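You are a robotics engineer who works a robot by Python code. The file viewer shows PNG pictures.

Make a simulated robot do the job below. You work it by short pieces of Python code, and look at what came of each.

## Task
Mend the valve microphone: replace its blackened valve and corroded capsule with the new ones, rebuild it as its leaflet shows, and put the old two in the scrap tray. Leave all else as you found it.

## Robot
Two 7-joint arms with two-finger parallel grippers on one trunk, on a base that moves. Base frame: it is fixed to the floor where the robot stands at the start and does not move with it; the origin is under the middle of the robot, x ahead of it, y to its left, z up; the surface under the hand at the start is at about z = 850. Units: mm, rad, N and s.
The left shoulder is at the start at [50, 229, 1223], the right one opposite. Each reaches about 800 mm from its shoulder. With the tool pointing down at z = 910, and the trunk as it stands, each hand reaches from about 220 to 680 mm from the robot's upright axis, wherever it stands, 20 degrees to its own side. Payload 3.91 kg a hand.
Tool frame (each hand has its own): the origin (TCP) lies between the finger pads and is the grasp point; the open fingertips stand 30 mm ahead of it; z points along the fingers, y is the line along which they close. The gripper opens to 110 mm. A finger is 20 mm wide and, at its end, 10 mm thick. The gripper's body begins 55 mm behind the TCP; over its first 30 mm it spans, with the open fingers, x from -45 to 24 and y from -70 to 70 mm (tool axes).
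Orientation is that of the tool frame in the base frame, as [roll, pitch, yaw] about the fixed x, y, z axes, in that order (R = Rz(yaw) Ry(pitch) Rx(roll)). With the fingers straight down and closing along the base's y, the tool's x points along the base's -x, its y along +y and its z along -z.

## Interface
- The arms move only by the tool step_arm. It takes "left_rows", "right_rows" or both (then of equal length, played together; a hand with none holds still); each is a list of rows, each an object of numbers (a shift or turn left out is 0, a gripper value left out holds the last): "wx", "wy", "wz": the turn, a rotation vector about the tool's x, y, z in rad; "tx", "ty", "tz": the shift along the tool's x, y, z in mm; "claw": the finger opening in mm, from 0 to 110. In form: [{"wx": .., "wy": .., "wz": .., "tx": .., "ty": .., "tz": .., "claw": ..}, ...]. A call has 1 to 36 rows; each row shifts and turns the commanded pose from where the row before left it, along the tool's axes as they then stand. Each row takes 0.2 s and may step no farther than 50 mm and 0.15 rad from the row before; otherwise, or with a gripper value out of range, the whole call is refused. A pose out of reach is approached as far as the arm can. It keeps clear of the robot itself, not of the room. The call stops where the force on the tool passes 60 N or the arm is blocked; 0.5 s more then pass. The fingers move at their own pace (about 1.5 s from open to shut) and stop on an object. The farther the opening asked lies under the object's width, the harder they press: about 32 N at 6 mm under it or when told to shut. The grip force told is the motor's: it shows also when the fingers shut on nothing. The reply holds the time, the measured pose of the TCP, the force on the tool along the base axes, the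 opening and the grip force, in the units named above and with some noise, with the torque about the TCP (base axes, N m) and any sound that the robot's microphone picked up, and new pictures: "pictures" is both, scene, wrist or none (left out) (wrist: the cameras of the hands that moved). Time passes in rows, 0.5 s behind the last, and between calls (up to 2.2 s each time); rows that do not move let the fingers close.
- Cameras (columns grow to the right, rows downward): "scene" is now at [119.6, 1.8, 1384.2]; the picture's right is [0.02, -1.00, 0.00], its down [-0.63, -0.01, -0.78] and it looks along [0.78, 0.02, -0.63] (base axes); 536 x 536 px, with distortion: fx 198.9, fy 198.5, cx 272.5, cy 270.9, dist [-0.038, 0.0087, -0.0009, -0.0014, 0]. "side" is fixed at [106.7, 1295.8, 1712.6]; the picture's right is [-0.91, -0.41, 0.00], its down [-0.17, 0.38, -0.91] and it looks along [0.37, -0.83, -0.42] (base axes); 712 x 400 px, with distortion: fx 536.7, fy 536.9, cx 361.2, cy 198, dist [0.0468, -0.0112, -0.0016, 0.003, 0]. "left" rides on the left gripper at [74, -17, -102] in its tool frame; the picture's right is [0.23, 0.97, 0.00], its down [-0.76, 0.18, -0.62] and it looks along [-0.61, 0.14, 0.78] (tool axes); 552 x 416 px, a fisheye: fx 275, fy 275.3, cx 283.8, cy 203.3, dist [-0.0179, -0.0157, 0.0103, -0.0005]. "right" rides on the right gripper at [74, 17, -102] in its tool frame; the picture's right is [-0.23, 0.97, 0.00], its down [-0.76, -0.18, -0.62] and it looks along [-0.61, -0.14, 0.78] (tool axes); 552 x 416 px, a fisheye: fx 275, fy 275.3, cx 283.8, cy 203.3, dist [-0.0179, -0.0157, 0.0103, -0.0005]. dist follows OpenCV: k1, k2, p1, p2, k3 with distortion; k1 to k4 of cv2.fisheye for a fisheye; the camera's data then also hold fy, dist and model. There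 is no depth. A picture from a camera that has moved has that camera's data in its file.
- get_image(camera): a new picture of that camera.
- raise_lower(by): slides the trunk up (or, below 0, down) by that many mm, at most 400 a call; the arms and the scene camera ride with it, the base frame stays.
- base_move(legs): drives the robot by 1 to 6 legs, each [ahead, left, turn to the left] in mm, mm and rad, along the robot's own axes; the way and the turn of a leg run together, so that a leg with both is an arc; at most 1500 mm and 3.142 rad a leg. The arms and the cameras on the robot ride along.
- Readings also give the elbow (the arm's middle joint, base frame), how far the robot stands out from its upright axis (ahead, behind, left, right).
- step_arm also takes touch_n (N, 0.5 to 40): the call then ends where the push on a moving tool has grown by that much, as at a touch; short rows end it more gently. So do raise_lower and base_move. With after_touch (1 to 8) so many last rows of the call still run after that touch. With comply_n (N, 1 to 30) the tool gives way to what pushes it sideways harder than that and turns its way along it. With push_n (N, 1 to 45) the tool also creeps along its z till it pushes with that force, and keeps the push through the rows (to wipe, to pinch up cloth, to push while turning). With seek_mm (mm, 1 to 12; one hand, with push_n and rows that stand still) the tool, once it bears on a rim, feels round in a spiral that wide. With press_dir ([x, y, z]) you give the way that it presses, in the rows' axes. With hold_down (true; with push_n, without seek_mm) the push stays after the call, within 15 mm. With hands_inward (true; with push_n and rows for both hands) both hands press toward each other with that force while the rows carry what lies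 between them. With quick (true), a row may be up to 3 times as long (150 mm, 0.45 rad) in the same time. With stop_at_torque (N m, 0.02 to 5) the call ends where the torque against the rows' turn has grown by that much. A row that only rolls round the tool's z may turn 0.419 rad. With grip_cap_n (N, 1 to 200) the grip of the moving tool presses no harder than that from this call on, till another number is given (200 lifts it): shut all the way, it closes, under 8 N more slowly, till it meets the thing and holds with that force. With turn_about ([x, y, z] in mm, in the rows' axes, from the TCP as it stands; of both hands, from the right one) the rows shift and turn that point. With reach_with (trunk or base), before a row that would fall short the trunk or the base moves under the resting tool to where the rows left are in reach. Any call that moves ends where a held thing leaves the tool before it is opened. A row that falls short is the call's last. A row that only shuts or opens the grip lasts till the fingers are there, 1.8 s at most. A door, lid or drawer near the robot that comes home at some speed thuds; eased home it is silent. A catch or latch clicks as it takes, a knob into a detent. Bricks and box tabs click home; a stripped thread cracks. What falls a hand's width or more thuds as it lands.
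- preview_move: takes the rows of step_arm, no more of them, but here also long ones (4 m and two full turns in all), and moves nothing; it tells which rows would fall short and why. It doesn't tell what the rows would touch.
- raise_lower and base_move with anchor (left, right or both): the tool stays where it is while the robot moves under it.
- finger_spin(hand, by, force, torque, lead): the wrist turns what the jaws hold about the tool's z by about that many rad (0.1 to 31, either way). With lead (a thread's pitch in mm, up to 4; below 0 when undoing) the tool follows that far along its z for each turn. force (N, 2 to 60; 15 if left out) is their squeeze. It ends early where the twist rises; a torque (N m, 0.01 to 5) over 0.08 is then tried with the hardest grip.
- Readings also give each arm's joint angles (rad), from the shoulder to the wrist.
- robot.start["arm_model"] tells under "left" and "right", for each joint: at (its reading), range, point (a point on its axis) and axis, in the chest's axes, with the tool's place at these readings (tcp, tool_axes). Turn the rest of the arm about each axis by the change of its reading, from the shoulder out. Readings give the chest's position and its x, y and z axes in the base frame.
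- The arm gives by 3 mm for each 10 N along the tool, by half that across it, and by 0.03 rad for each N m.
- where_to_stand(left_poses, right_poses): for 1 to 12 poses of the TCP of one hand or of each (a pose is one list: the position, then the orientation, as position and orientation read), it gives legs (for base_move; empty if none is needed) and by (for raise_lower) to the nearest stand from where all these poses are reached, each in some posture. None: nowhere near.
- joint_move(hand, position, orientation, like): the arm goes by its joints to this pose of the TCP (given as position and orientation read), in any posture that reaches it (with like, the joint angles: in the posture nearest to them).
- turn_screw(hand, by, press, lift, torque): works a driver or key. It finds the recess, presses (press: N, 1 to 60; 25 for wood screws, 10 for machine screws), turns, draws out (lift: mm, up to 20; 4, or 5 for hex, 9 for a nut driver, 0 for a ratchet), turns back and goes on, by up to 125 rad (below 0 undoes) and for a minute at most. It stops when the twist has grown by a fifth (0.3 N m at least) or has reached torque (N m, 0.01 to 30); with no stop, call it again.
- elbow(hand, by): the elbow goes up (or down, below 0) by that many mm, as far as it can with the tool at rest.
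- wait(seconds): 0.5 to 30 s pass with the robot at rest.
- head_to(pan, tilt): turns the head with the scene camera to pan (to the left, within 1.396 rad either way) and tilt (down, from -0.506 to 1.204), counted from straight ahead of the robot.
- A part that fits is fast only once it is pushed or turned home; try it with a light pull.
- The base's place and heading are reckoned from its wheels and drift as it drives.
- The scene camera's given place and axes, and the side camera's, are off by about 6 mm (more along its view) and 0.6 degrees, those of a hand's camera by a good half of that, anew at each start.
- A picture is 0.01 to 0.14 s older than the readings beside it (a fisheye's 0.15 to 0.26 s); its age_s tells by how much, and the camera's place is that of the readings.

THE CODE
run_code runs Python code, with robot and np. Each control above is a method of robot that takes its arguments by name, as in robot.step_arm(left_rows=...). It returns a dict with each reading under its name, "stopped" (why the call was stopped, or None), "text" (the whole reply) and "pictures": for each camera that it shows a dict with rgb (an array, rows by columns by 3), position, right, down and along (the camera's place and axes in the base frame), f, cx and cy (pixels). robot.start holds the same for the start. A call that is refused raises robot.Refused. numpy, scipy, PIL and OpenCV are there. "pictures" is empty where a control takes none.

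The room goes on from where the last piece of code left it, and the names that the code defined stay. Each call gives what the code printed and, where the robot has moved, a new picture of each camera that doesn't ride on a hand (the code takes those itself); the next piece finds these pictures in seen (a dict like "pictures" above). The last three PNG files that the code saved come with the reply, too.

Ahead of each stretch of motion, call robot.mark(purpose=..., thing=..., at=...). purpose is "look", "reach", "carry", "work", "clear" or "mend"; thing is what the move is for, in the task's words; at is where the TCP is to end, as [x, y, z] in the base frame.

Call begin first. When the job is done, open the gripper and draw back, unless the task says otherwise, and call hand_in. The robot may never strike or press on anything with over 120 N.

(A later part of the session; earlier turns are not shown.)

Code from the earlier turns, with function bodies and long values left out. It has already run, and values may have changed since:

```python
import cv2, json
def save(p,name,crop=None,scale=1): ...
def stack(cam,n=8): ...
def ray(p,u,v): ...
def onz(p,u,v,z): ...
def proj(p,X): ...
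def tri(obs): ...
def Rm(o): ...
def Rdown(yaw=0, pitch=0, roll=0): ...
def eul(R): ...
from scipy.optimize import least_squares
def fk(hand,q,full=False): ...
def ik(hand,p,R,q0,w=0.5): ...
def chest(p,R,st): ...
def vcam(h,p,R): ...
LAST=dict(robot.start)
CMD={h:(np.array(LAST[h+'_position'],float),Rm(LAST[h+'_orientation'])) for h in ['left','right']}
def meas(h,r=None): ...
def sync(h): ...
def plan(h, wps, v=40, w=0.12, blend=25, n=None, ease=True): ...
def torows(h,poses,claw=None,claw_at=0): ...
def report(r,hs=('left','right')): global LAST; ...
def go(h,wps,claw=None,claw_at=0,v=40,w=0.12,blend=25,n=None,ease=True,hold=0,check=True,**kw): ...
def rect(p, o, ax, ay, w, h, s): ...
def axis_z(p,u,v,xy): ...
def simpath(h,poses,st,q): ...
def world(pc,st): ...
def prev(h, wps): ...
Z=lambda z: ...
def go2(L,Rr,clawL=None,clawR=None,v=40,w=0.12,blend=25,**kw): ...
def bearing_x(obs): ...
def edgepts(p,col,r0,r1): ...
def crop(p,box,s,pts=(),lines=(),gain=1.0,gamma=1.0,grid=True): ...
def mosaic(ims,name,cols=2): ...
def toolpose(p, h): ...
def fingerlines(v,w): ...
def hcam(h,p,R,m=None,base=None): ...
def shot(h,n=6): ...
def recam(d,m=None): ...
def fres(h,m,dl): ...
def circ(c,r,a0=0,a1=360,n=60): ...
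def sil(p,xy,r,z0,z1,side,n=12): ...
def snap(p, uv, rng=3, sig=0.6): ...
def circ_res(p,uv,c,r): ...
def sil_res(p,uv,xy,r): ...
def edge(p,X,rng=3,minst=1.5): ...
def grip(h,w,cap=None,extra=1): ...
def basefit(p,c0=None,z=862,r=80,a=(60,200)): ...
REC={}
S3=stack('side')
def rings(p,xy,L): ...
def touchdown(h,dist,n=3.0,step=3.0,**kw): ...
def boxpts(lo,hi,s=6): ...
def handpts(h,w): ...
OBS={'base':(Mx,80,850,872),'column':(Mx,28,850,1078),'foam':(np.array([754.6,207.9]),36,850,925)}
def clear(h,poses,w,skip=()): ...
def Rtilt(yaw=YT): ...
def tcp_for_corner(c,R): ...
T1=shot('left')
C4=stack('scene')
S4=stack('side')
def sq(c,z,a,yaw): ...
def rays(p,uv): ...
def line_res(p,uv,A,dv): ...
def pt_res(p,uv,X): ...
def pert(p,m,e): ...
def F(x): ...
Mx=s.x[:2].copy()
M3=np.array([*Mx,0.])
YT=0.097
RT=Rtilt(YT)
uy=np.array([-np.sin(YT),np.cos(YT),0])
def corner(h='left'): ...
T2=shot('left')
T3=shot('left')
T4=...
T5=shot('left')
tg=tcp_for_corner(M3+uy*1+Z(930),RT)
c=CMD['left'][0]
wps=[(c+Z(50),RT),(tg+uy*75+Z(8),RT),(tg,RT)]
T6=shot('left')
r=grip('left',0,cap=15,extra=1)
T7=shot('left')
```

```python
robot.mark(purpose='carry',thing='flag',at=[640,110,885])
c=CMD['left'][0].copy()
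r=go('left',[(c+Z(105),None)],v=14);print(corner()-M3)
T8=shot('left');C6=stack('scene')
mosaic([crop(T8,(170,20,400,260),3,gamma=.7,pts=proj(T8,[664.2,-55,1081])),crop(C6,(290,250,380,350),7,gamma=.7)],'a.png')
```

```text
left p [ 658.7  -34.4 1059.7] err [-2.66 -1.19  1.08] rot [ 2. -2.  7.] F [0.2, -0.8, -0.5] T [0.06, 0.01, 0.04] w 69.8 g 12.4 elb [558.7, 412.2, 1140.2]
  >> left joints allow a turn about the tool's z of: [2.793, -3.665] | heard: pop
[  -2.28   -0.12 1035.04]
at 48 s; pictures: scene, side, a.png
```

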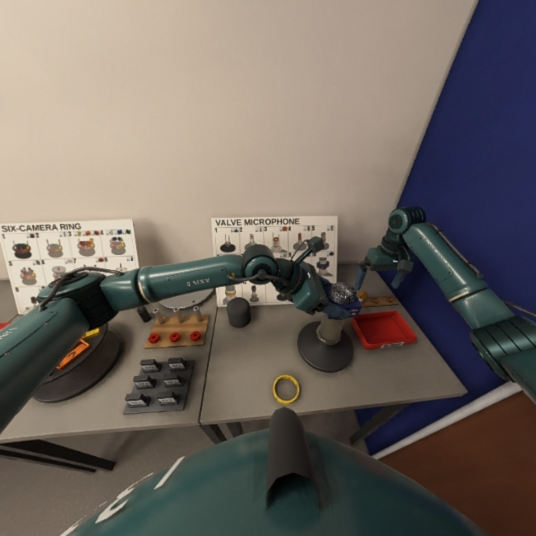

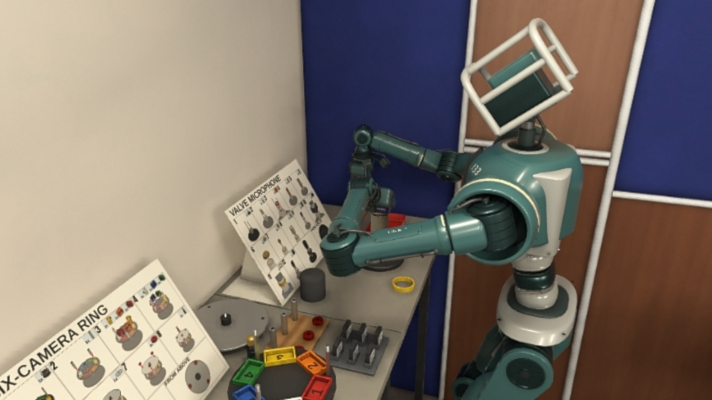

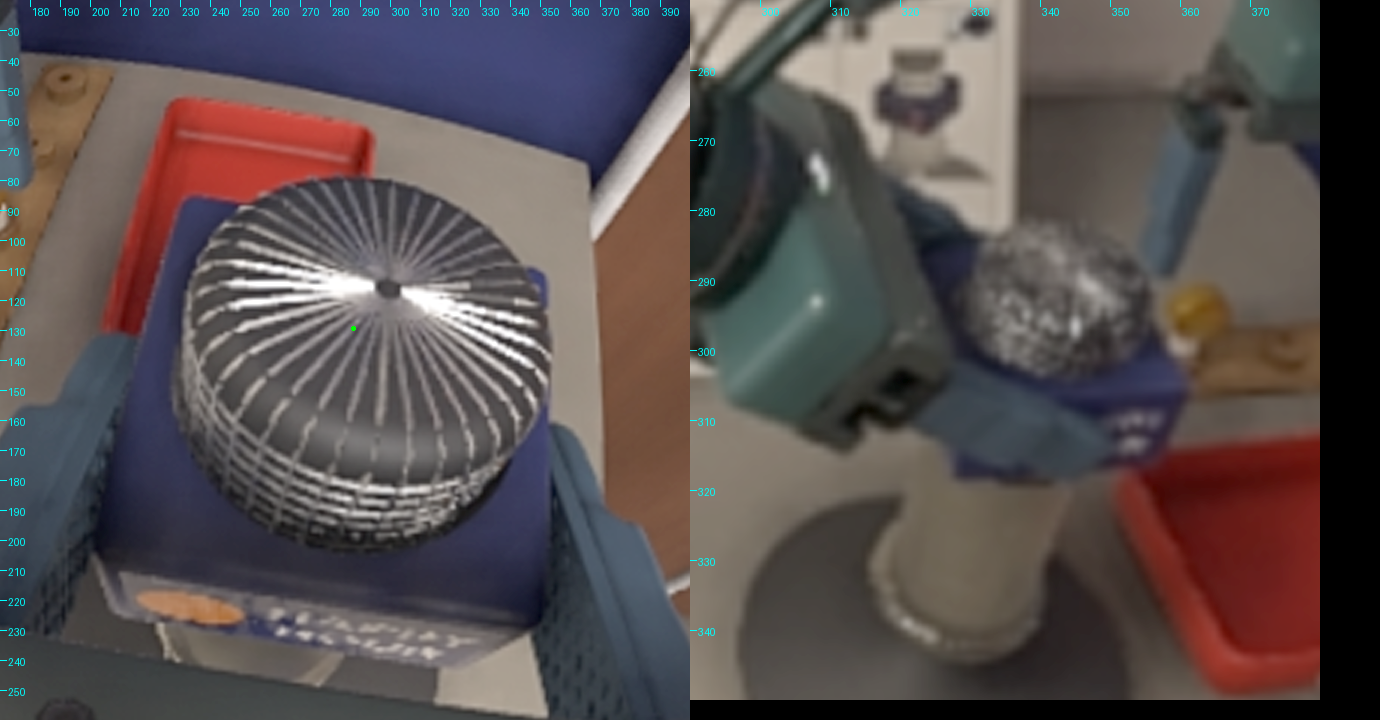

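```python
S6=stack('side')
mosaic([crop(C4,(290,270,370,378),9,gamma=.7),crop(C6,(290,270,370,378),9,gamma=.7)],'a.png')
mosaic([crop(S4,(345,175,415,280),9,gamma=.7),crop(S6,(345,175,415,280),9,gamma=.7)],'b.png')
for z in (1081,1084,1087,1090): print(onz(T8,299.5,116,z))
save(T8,'l.png',scale=2)
```

```text
[ 660.73  -63.99 1081.  ]
[ 661.    -61.63 1084.  ]
[ 661.27  -59.27 1087.  ]
[ 661.53  -56.92 1090.  ]
at 48 s; pictures: a.png, b.png, l.png
```

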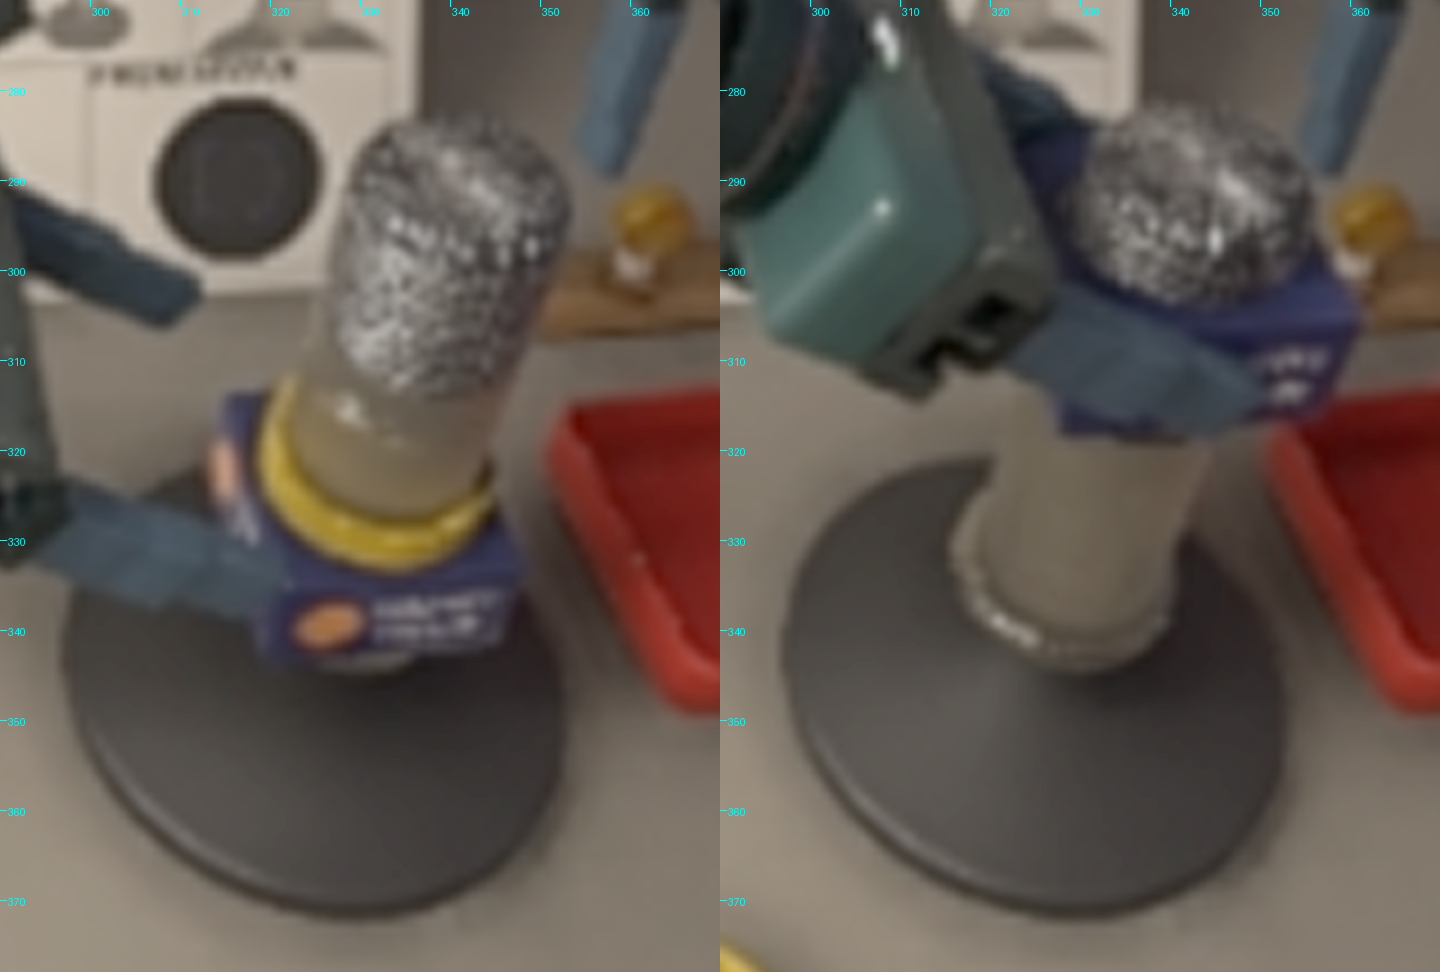

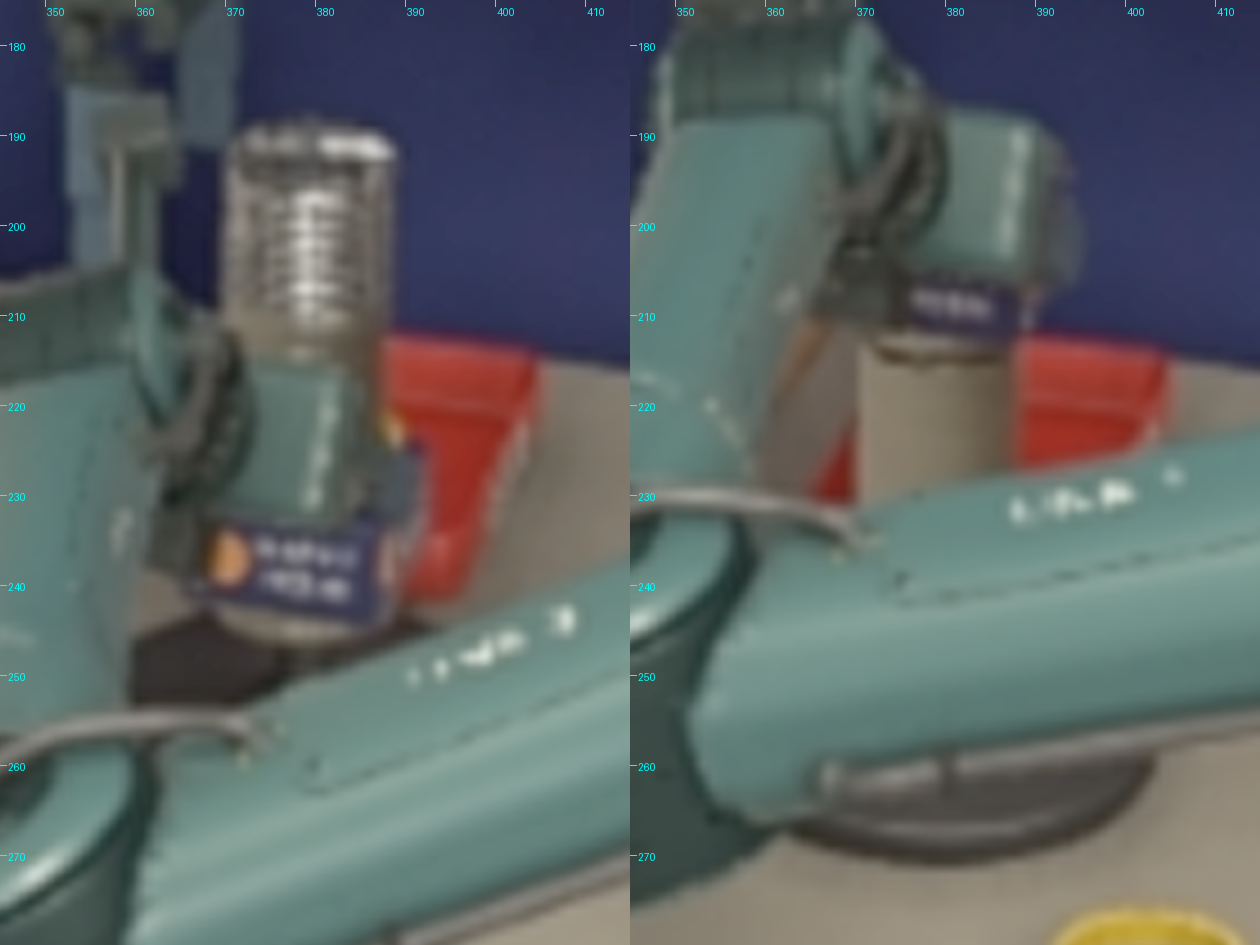

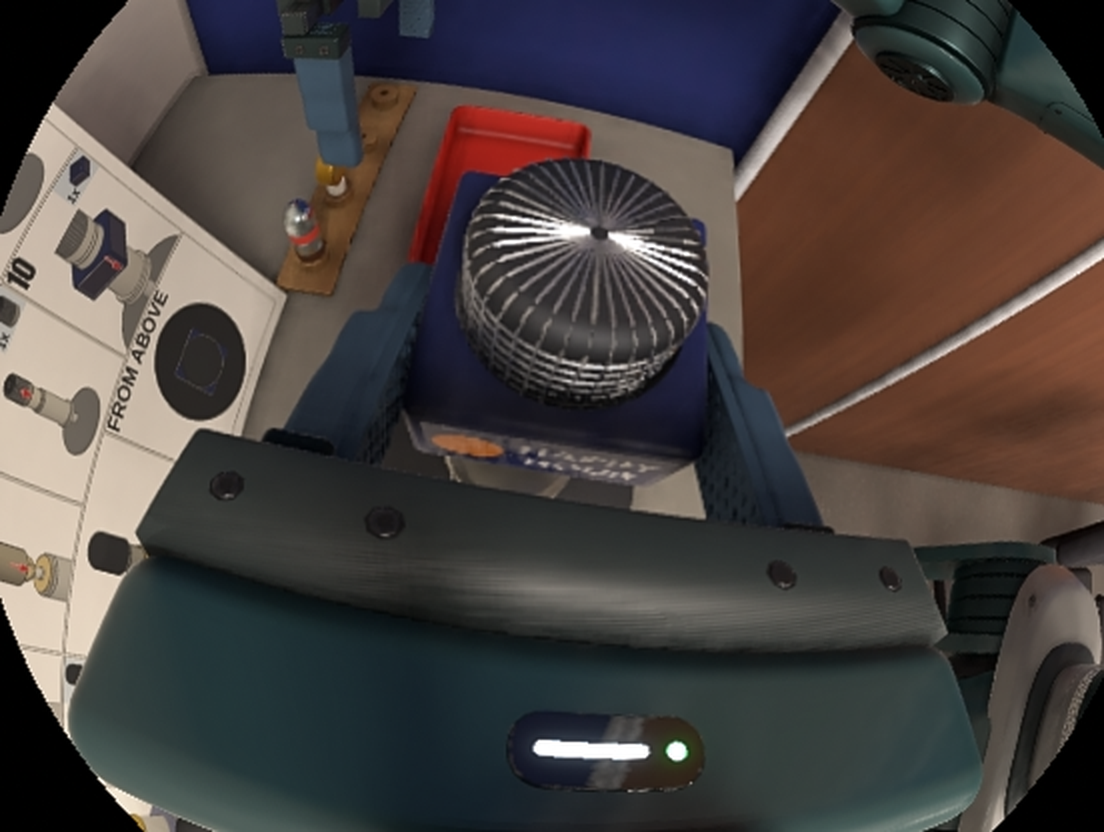

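```python
S6=stack('side',16);C6=stack('scene',16)
mosaic([crop(S3,(362,198,398,228),20,gamma=.8),crop(S6,(362,198,398,228),20,gamma=.8),crop(C4,(316,300,356,330),18,gamma=.7),crop(C6,(316,300,356,330),18,gamma=.7)],'a.png')
crop(T8,(195,195,355,262),8,gamma=.7).save('b.png')
print('joint heights in T1',[[round(z,1) for z in np.arange(1000,1040,.2) if abs(circ_res(recam(T1),[uv],[*Mx,z],27)[0])<.07][:1] for uv in [(305,102),(305,94.3),(315,77.5)]])
```

```text
joint heights in T1 [[np.float64(1011.4)], [np.float64(1017.4)], [np.float64(1030.2)]]
at 48 s; pictures: a.png, b.png
```

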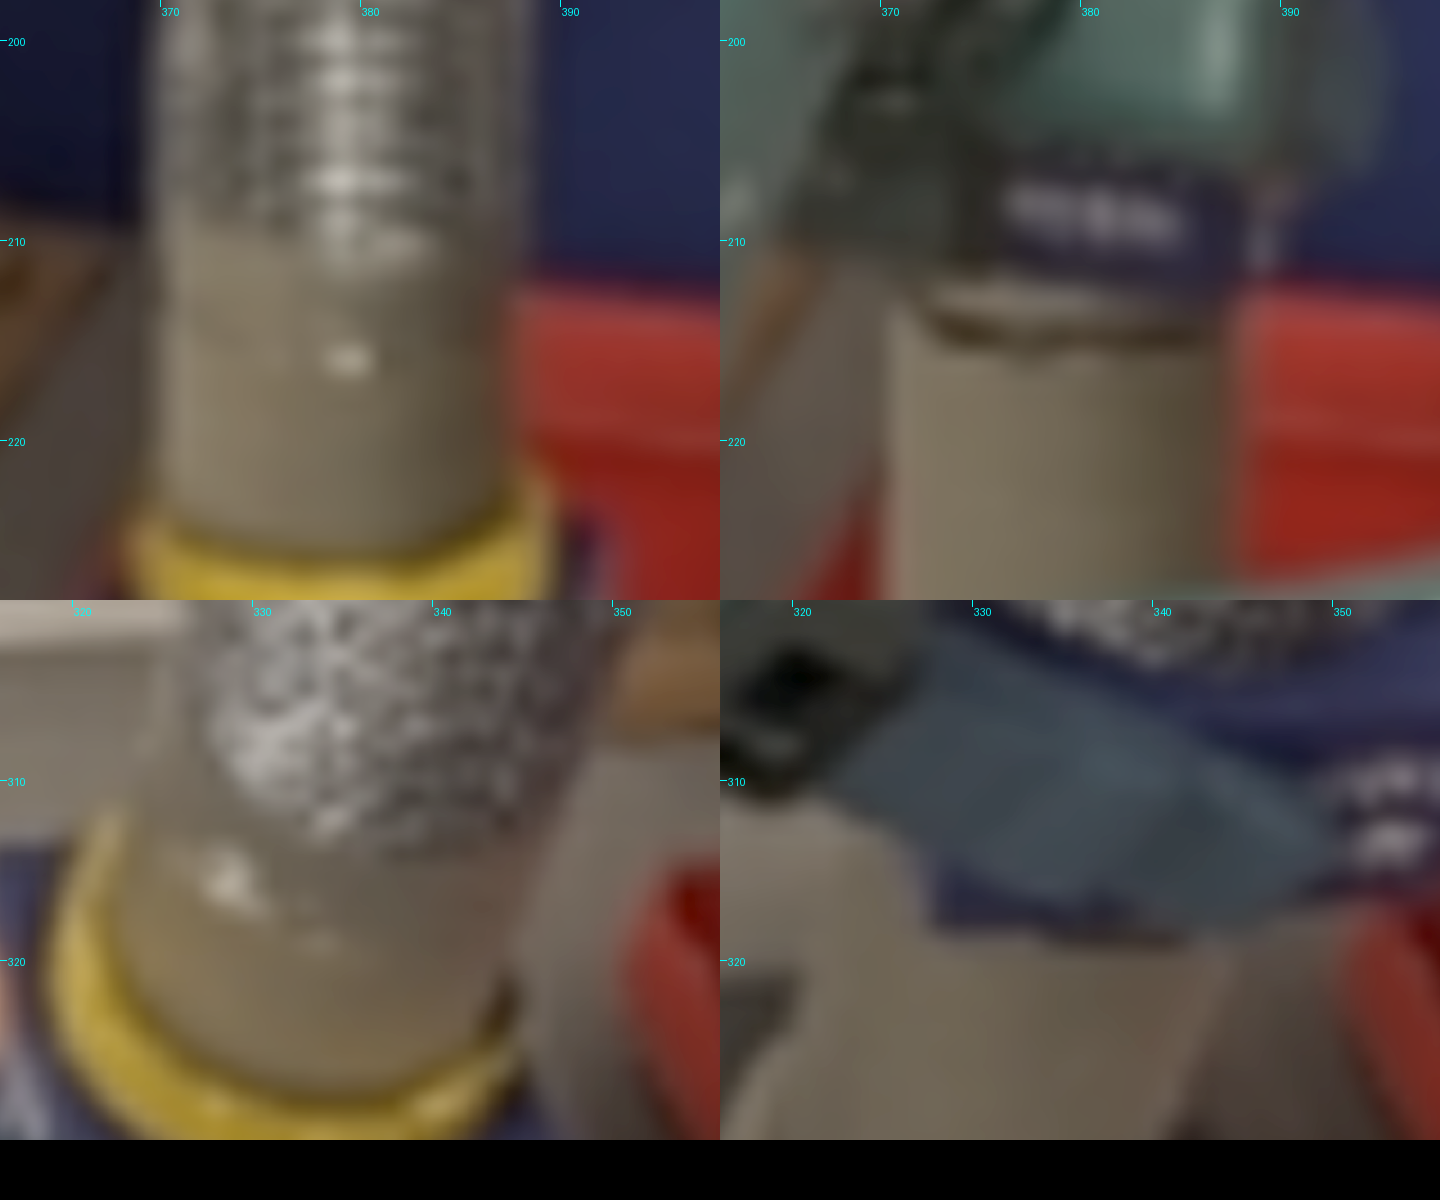

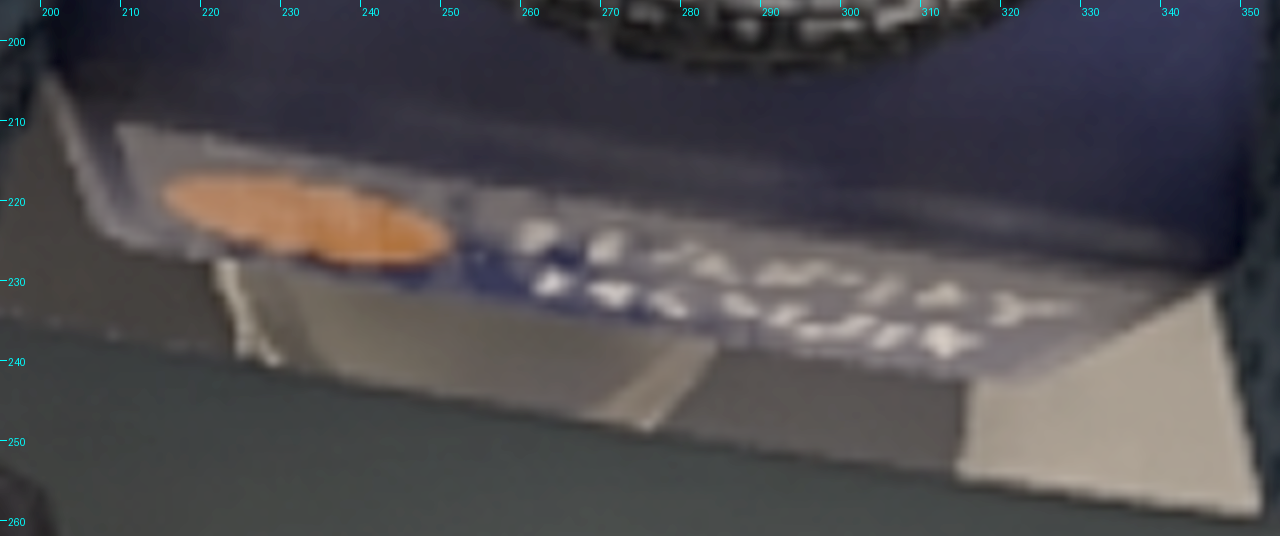

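```python
def colfit(p,c,r,z0,z1,rng=4,fixr=False):
    a=edge(p,sil(p,c,r,z0,z1,1),rng,2);b=edge(p,sil(p,c,r,z0,z1,-1),rng,2)
    return np.median(sil_res(p,a,c,r)),np.median(sil_res(p,b,c,r)),len(a),len(b)
for n,p,zz in [('T1',recam(T1),(985,1008)),('T2',T2,(1000,1025)),('T3',T3,(1000,1025)),('T6',T6,(990,1008)),('T7',T7,(990,1008))]:
    print(n,colfit(p,Mx,27,*zz))
# flag hole in T7 and T6
for n,p,uv in [('T7',T7,[(227.3,145),(230,163),(245,186),(262,198.5),(290,204.5),(315,199.5),(330,188),(341,173)]),('T6',T6,[(237,125),(234.3,140),(237.5,160),(250,181),(272,196),(300,202),(325,197),(339,188),(347,178)])]:
    s=least_squares(lambda x:circ_res(p,uv,[*x[:2],963],x[2]),[*Mx,28.5]);print(n,s.x,s.fun)
crop(T8,(200,60,380,220),6,gamma=.6).save('a.png')
```

```text
T1 (np.float64(0.11632592919587559), np.float64(-0.4879692176409698), 12, 12)
T2 (np.float64(1.3503614434883318), np.float64(0.0871522709549275), 12, 12)
T3 (np.float64(1.4135288757914548), np.float64(0.13382011883279077), 12, 12)
T6 (np.float64(0.10301018681767893), np.float64(-0.8154064804377992), 12, 12)
T7 (np.float64(1.4091798287722508), np.float64(-1.379583028333899), 12, 12)
T7 [663.97 -53.64  28.32] [-0.03 -0.08 -0.04  0.29  0.01 -0.04 -0.43  0.34]
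T6 [663.87 -54.26  28.62] [ 0.1  -0.18 -0.12  0.26  0.09 -0.11 -0.15  0.    0.11]
at 48 s; pictures: a.png
```

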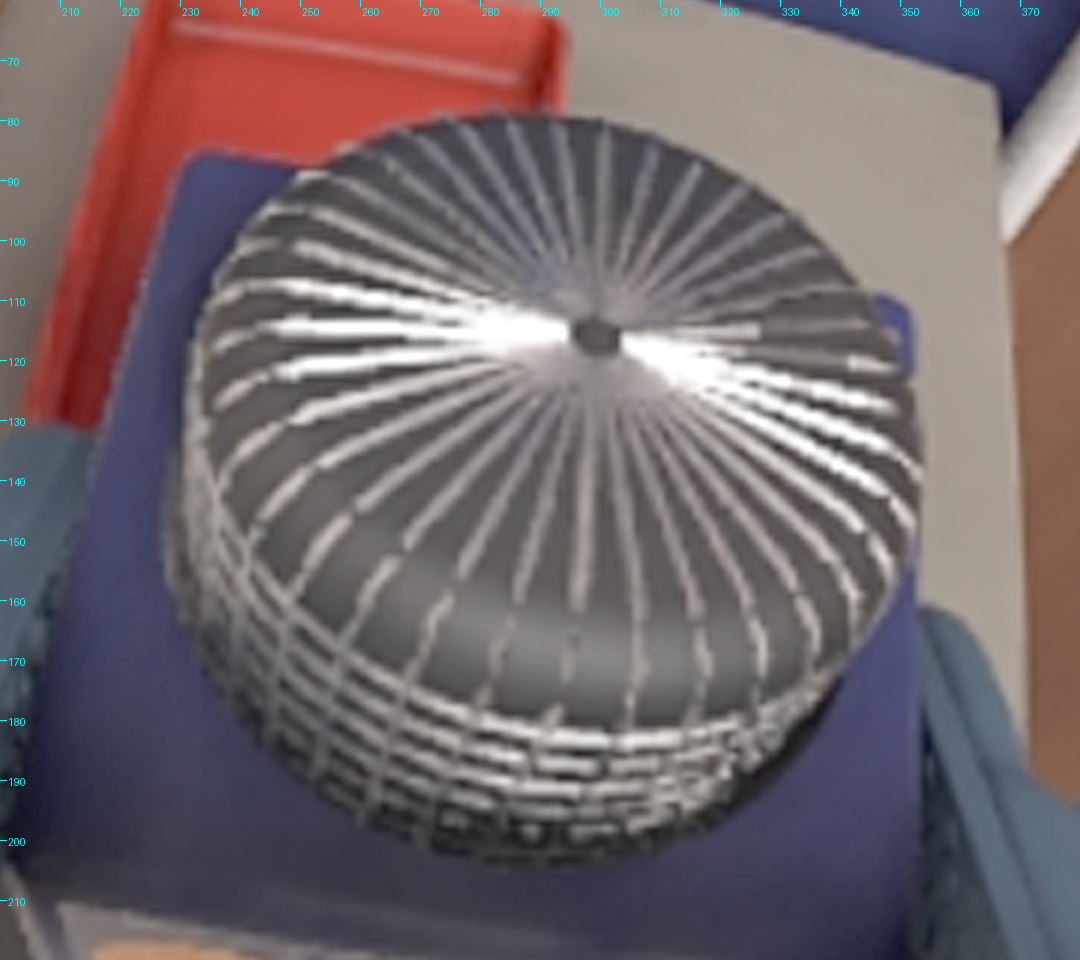

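```python
robot.mark(purpose='mend',thing='flag',at=[661.8,-33.3,1052])
c=CMD['left'][0].copy()
r=go('left',[(c+[2.8,1.0,-2],None),(c+[2.8,1.0,-9],None)],n=4,ease=False,touch_n=5,blend=1)
T9=shot('left');S7=stack('side',12);C7=stack('scene',12)
mosaic([crop(T9,(200,60,380,220),4,gamma=.6,pts=proj(T9,[664.2,-55,1081])),crop(S7,(362,198,398,228),20,gamma=.8),crop(C7,(300,275,370,335),10,gamma=.7)],'a.png')
```

```text
left p [ 662.3  -33.  1051.5] err [-1.86 -0.79  1.88] rot [ 0. -2.  7.] F [-0.4, -0.9, 0.4] T [-0.03, 0.02, 0.0] w 69.8 g 13.2 elb [555.7, 416.9, 1135.3]
  >> left joints allow a turn about the tool's z of: [2.793, -3.316]
at 49 s; pictures: scene, side, a.png
```

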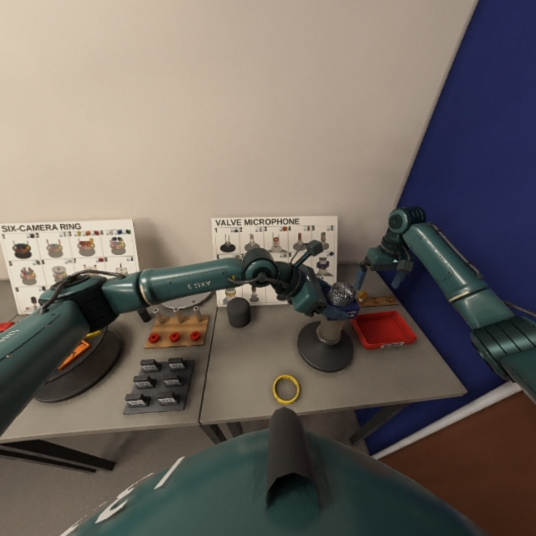

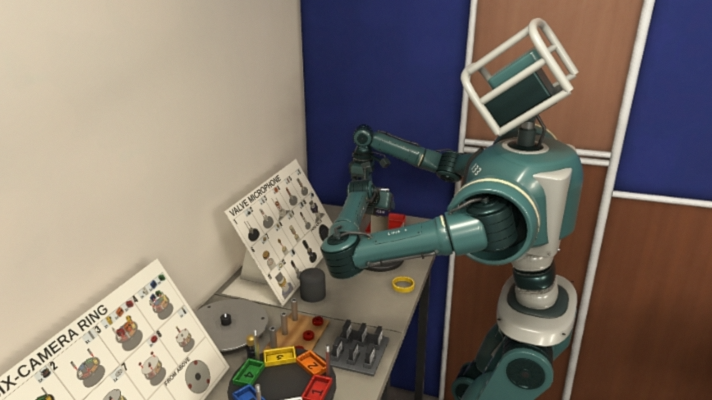

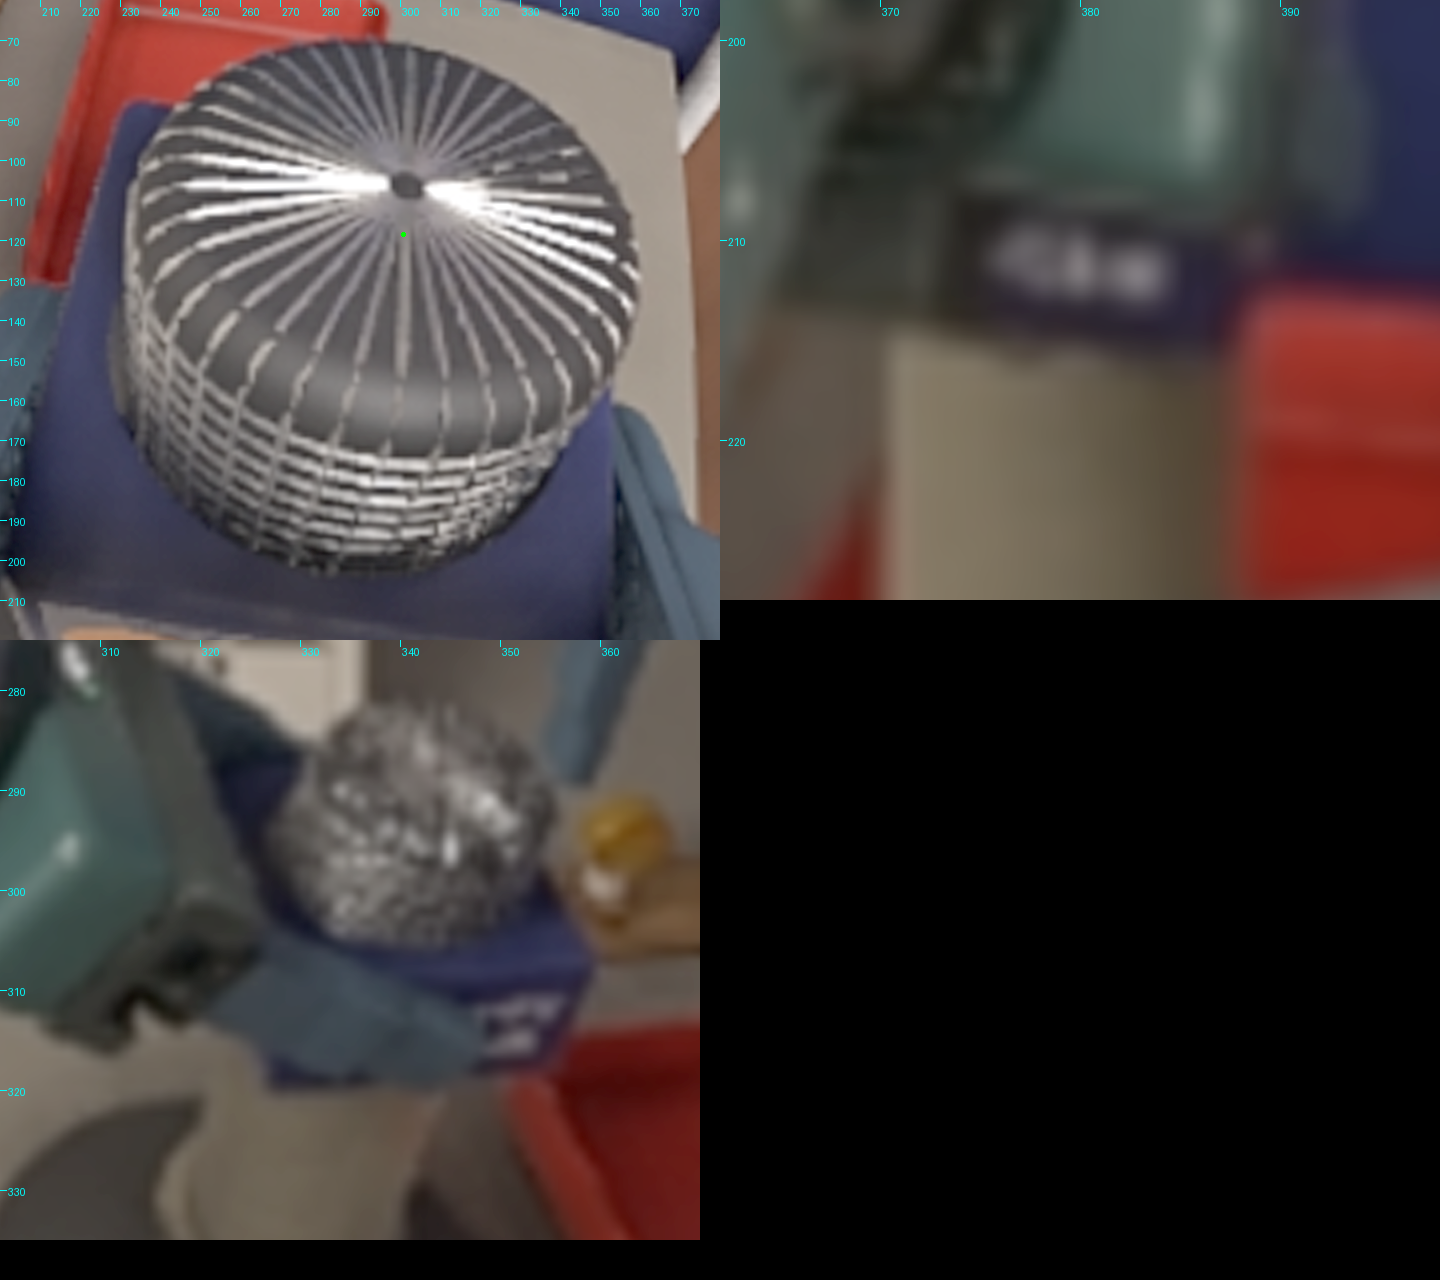

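```python
G0=np.array([664.2,-55,1081]);C4['position']
J=np.array([(proj(C4,G0+d)-proj(C4,G0))[0] for d in np.eye(3)]).T;print(J)
for z in (1081,1084,1087,1090):
    X=onz(T9,301.7,106.2,z);X8=onz(T8,299.5,116,z);print(z,X,J@(X-G0),X8,J@(X8-G0))
# differential shift of the grille top in the scene picture
def shift(a,b,box,rng=5):
    x0,y0,x1,y1=box;f=8
    A=cv2.resize(cv2.GaussianBlur(a['rgb'],(0,0),1.0),None,fx=f,fy=f,interpolation=cv2.INTER_CUBIC)[y0*f:y1*f,x0*f:x1*f]
    B=cv2.resize(cv2.GaussianBlur(b['rgb'],(0,0),1.0),None,fx=f,fy=f,interpolation=cv2.INTER_CUBIC)[(y0-rng)*f:(y1+rng)*f,(x0-rng)*f:(x1+rng)*f]
    m=cv2.matchTemplate(B,A,cv2.TM_CCOEFF_NORMED);_,mx,_,l=cv2.minMaxLoc(m);return np.array(l)/f-rng,mx
print(shift(C4,C7,(331,283,353,298)),shift(C4,C6,(331,283,353,298)))
mosaic([crop(C4,(320,275,365,310),16,gamma=.8),crop(C7,(320,275,365,310),16,gamma=.8),crop(T4,(220,10,410,200),3.7,gamma=.8),crop(T9,(200,40,390,230),3.7,gamma=.8)],'a.png')
```

```text
[[-0.11 -0.45  0.1 ]
 [-0.31 -0.   -0.33]]
1081 [ 665.19  -61.61 1081.  ] [ 2.85 -0.28] [ 660.73  -63.99 1081.  ] [4.42 1.12]
1084 [ 665.45  -59.06 1084.  ] [ 1.98 -1.35] [ 661.    -61.63 1084.  ] [3.62 0.05]
1087 [ 665.72  -56.51 1087.  ] [ 1.1  -2.43] [ 661.27  -59.27 1087.  ] [ 2.83 -1.03]
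1090 [ 665.98  -53.96 1090.  ] [ 0.22 -3.5 ] [ 661.53  -56.92 1090.  ] [ 2.04 -2.1 ]
(array([ 2.62, -1.62]), 0.8441376090049744) (array([ 2.62, -1.12]), 0.8676378726959229)
at 49 s; pictures: a.png
```

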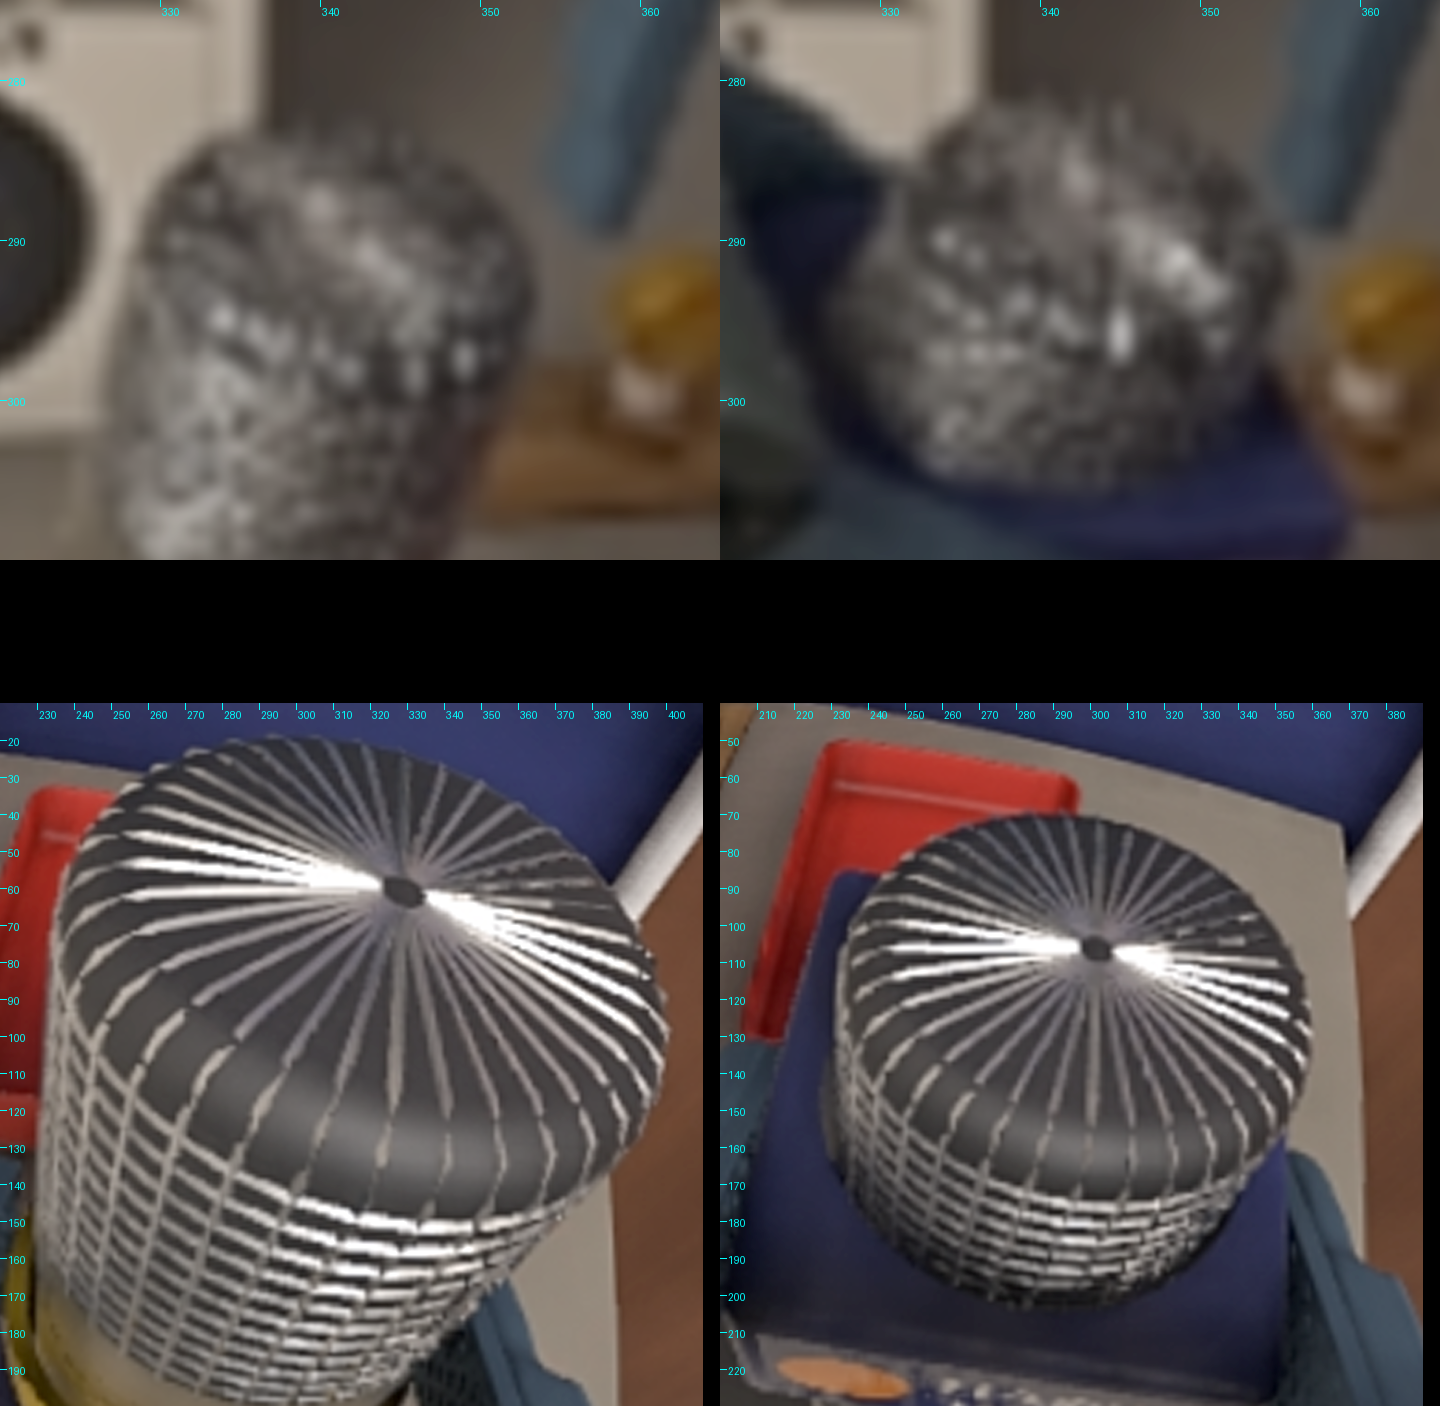

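```python
robot.mark(purpose='carry',thing='flag',at=[640,110,885])
c=CMD['left'][0].copy()
r=go('left',[(c+[.4,-1.2,24],None)],n=6,ease=False)
T10=shot('left');C8=stack('scene',12)
print(shift(C7,C8,(333,281,355,296)))
crop(T10,(200,60,380,240),5,gamma=.6,pts=proj(T10,[[665.7,-56.5,1087],[665.7,-56.5,1097]])).save('a.png')
```

```text
left p [ 661.4  -31.5 1074.7] err [-3.16  1.91  1.08] rot [ 0. -2.  7.] F [0.2, -0.2, -1.1] T [-0.01, -0.06, -0.01] w 69.8 g 12.0 elb [561.2, 415.1, 1147.4]
  >> left joints allow a turn about the tool's z of: [2.793, -3.665]
(array([-3.75, -0.38]), 0.3996002972126007)
at 51 s; pictures: scene, side, a.png
```

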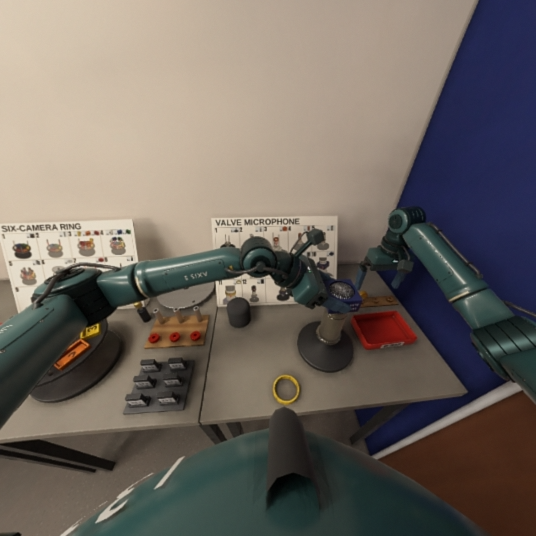

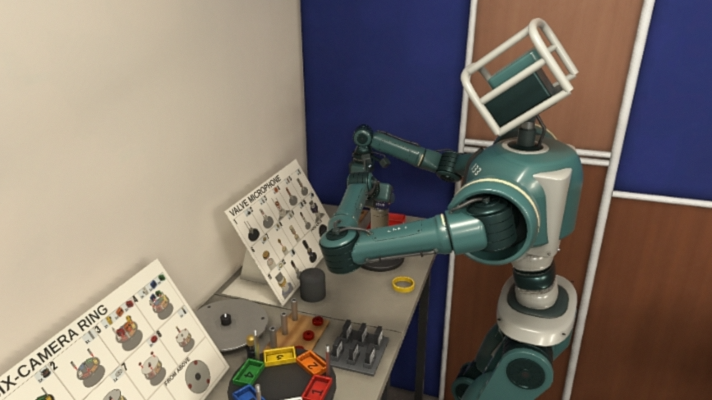

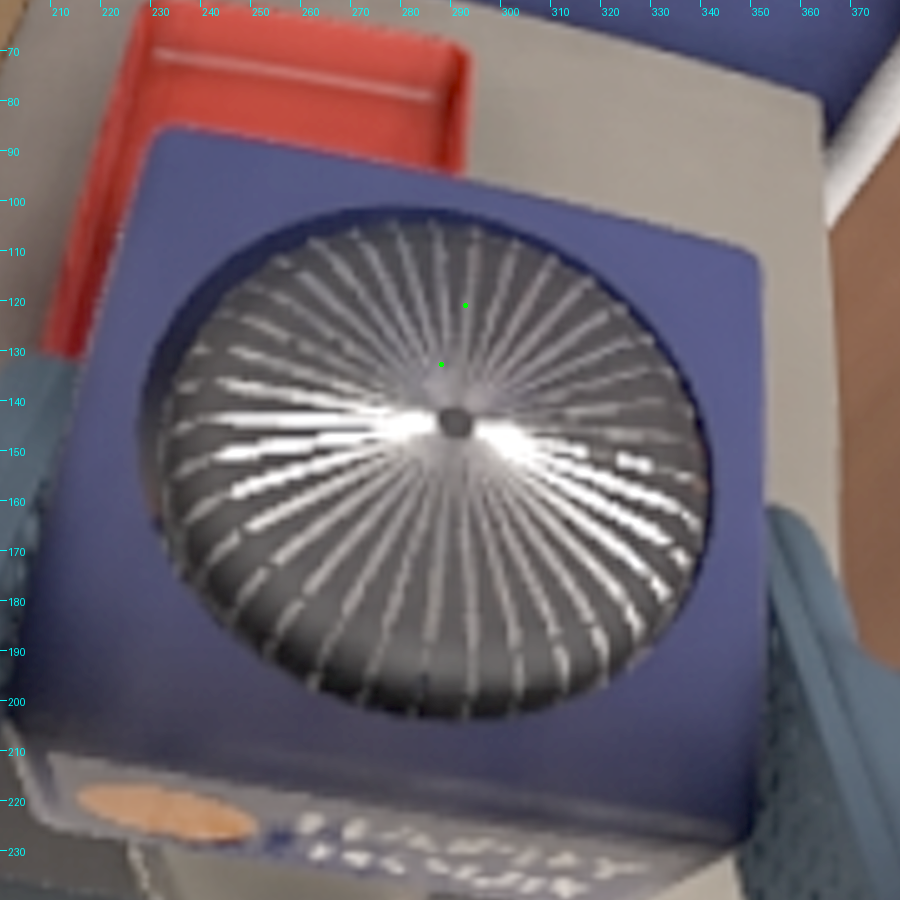

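```python
S8=stack('side',16)
for z in (1081,1084,1087): print(onz(T10,291,144.5,z))
mosaic([crop(S3,(362,198,398,228),20,gamma=.8),crop(S8,(362,198,398,228),20,gamma=.8),crop(C4,(316,300,356,330),18,gamma=.7),crop(C8,(316,300,356,330),18,gamma=.7)],'a.png')
print(LAST['left_joint angles'])
```

```text
[ 662.63  -54.56 1081.  ]
[ 662.88  -52.69 1084.  ]
[ 663.13  -50.81 1087.  ]
[1.299, 0.377, -1.398, 1.758, -1.649, 0.695, -0.19]
at 51 s; pictures: a.png
```

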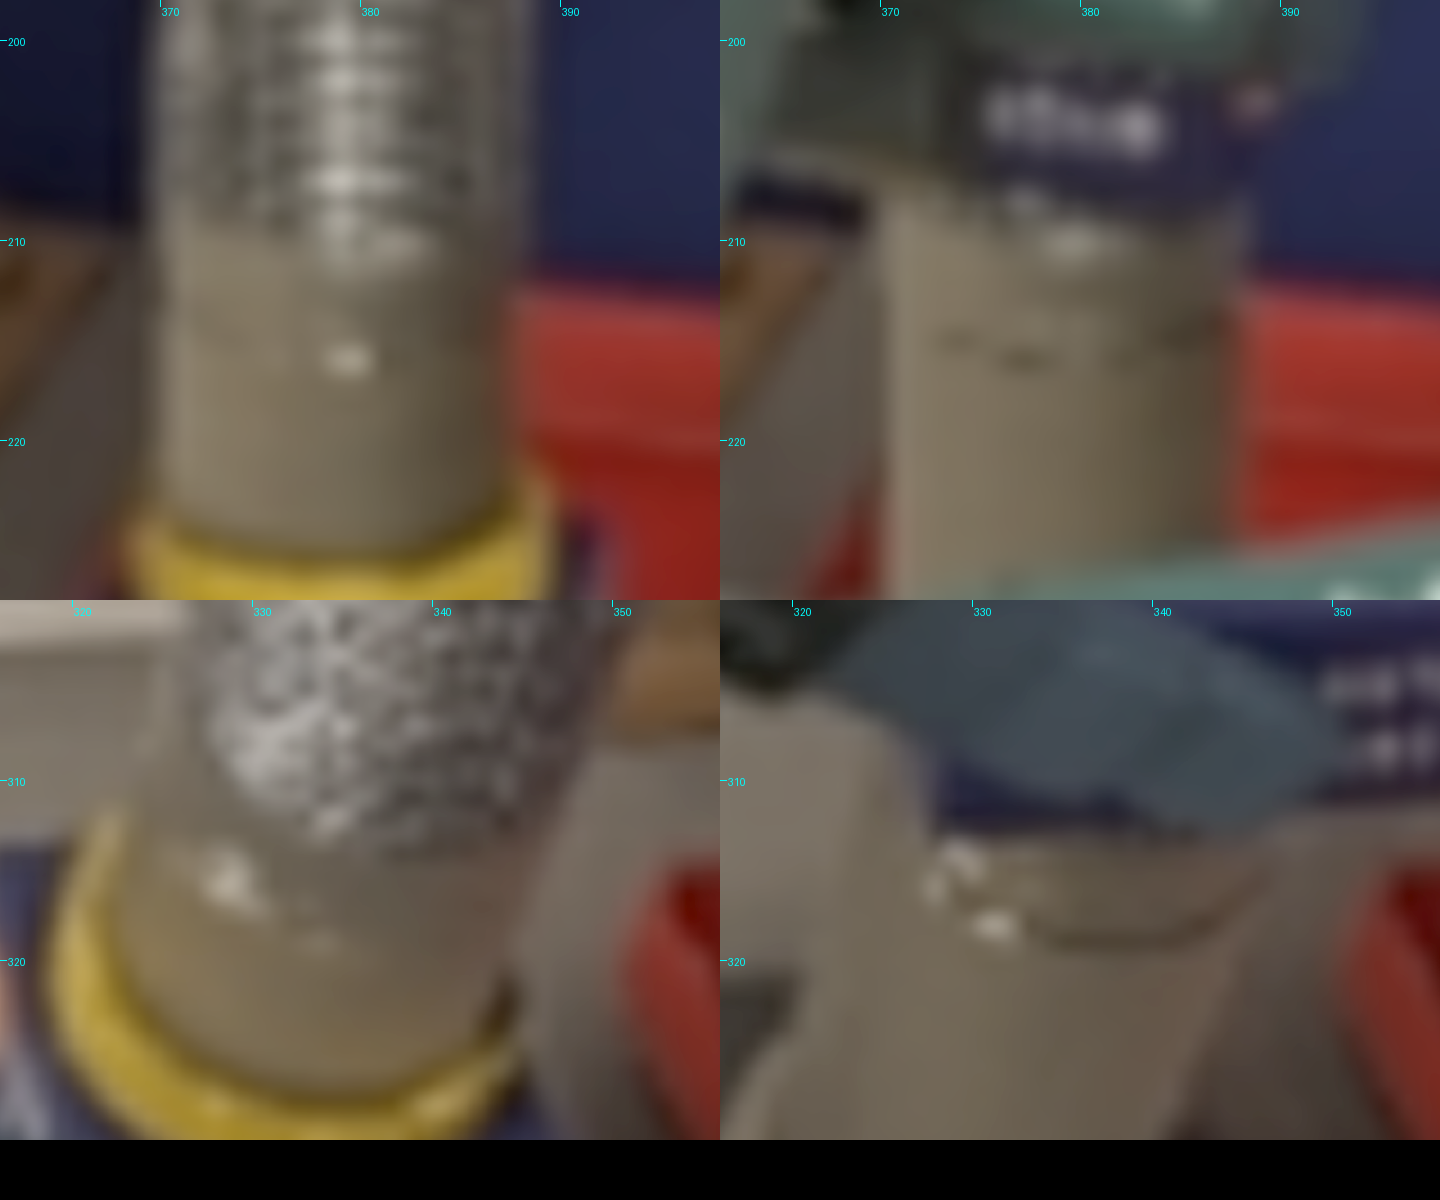

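```python
c=CMD['left'][0].copy()
r=go('left',[(c+[.7,-.8,20],None),(c+[1.0,-.8,58],None)],n=9,ease=False)
T11=shot('left');C9=stack('scene',12);S9=stack('side',12)
REC['flag']['above']=T11
mosaic([crop(T11,(200,60,380,240),4,gamma=.6,pts=proj(T11,[G0])),crop(C9,(310,260,370,330),10,gamma=.7)],'a.png')
```

```text
left p [ 661.8  -33.2 1133. ] err [-3.76  1.01  1.38] rot [ 0. -2.  7.] F [0.5, 0.0, -0.7] T [0.03, 0.0, 0.0] w 69.8 g 12.9 elb [566.9, 413.8, 1182.3]
  >> left joints allow a turn about the tool's z of: [2.793, -3.142]
at 53 s; pictures: scene, side, a.png
```

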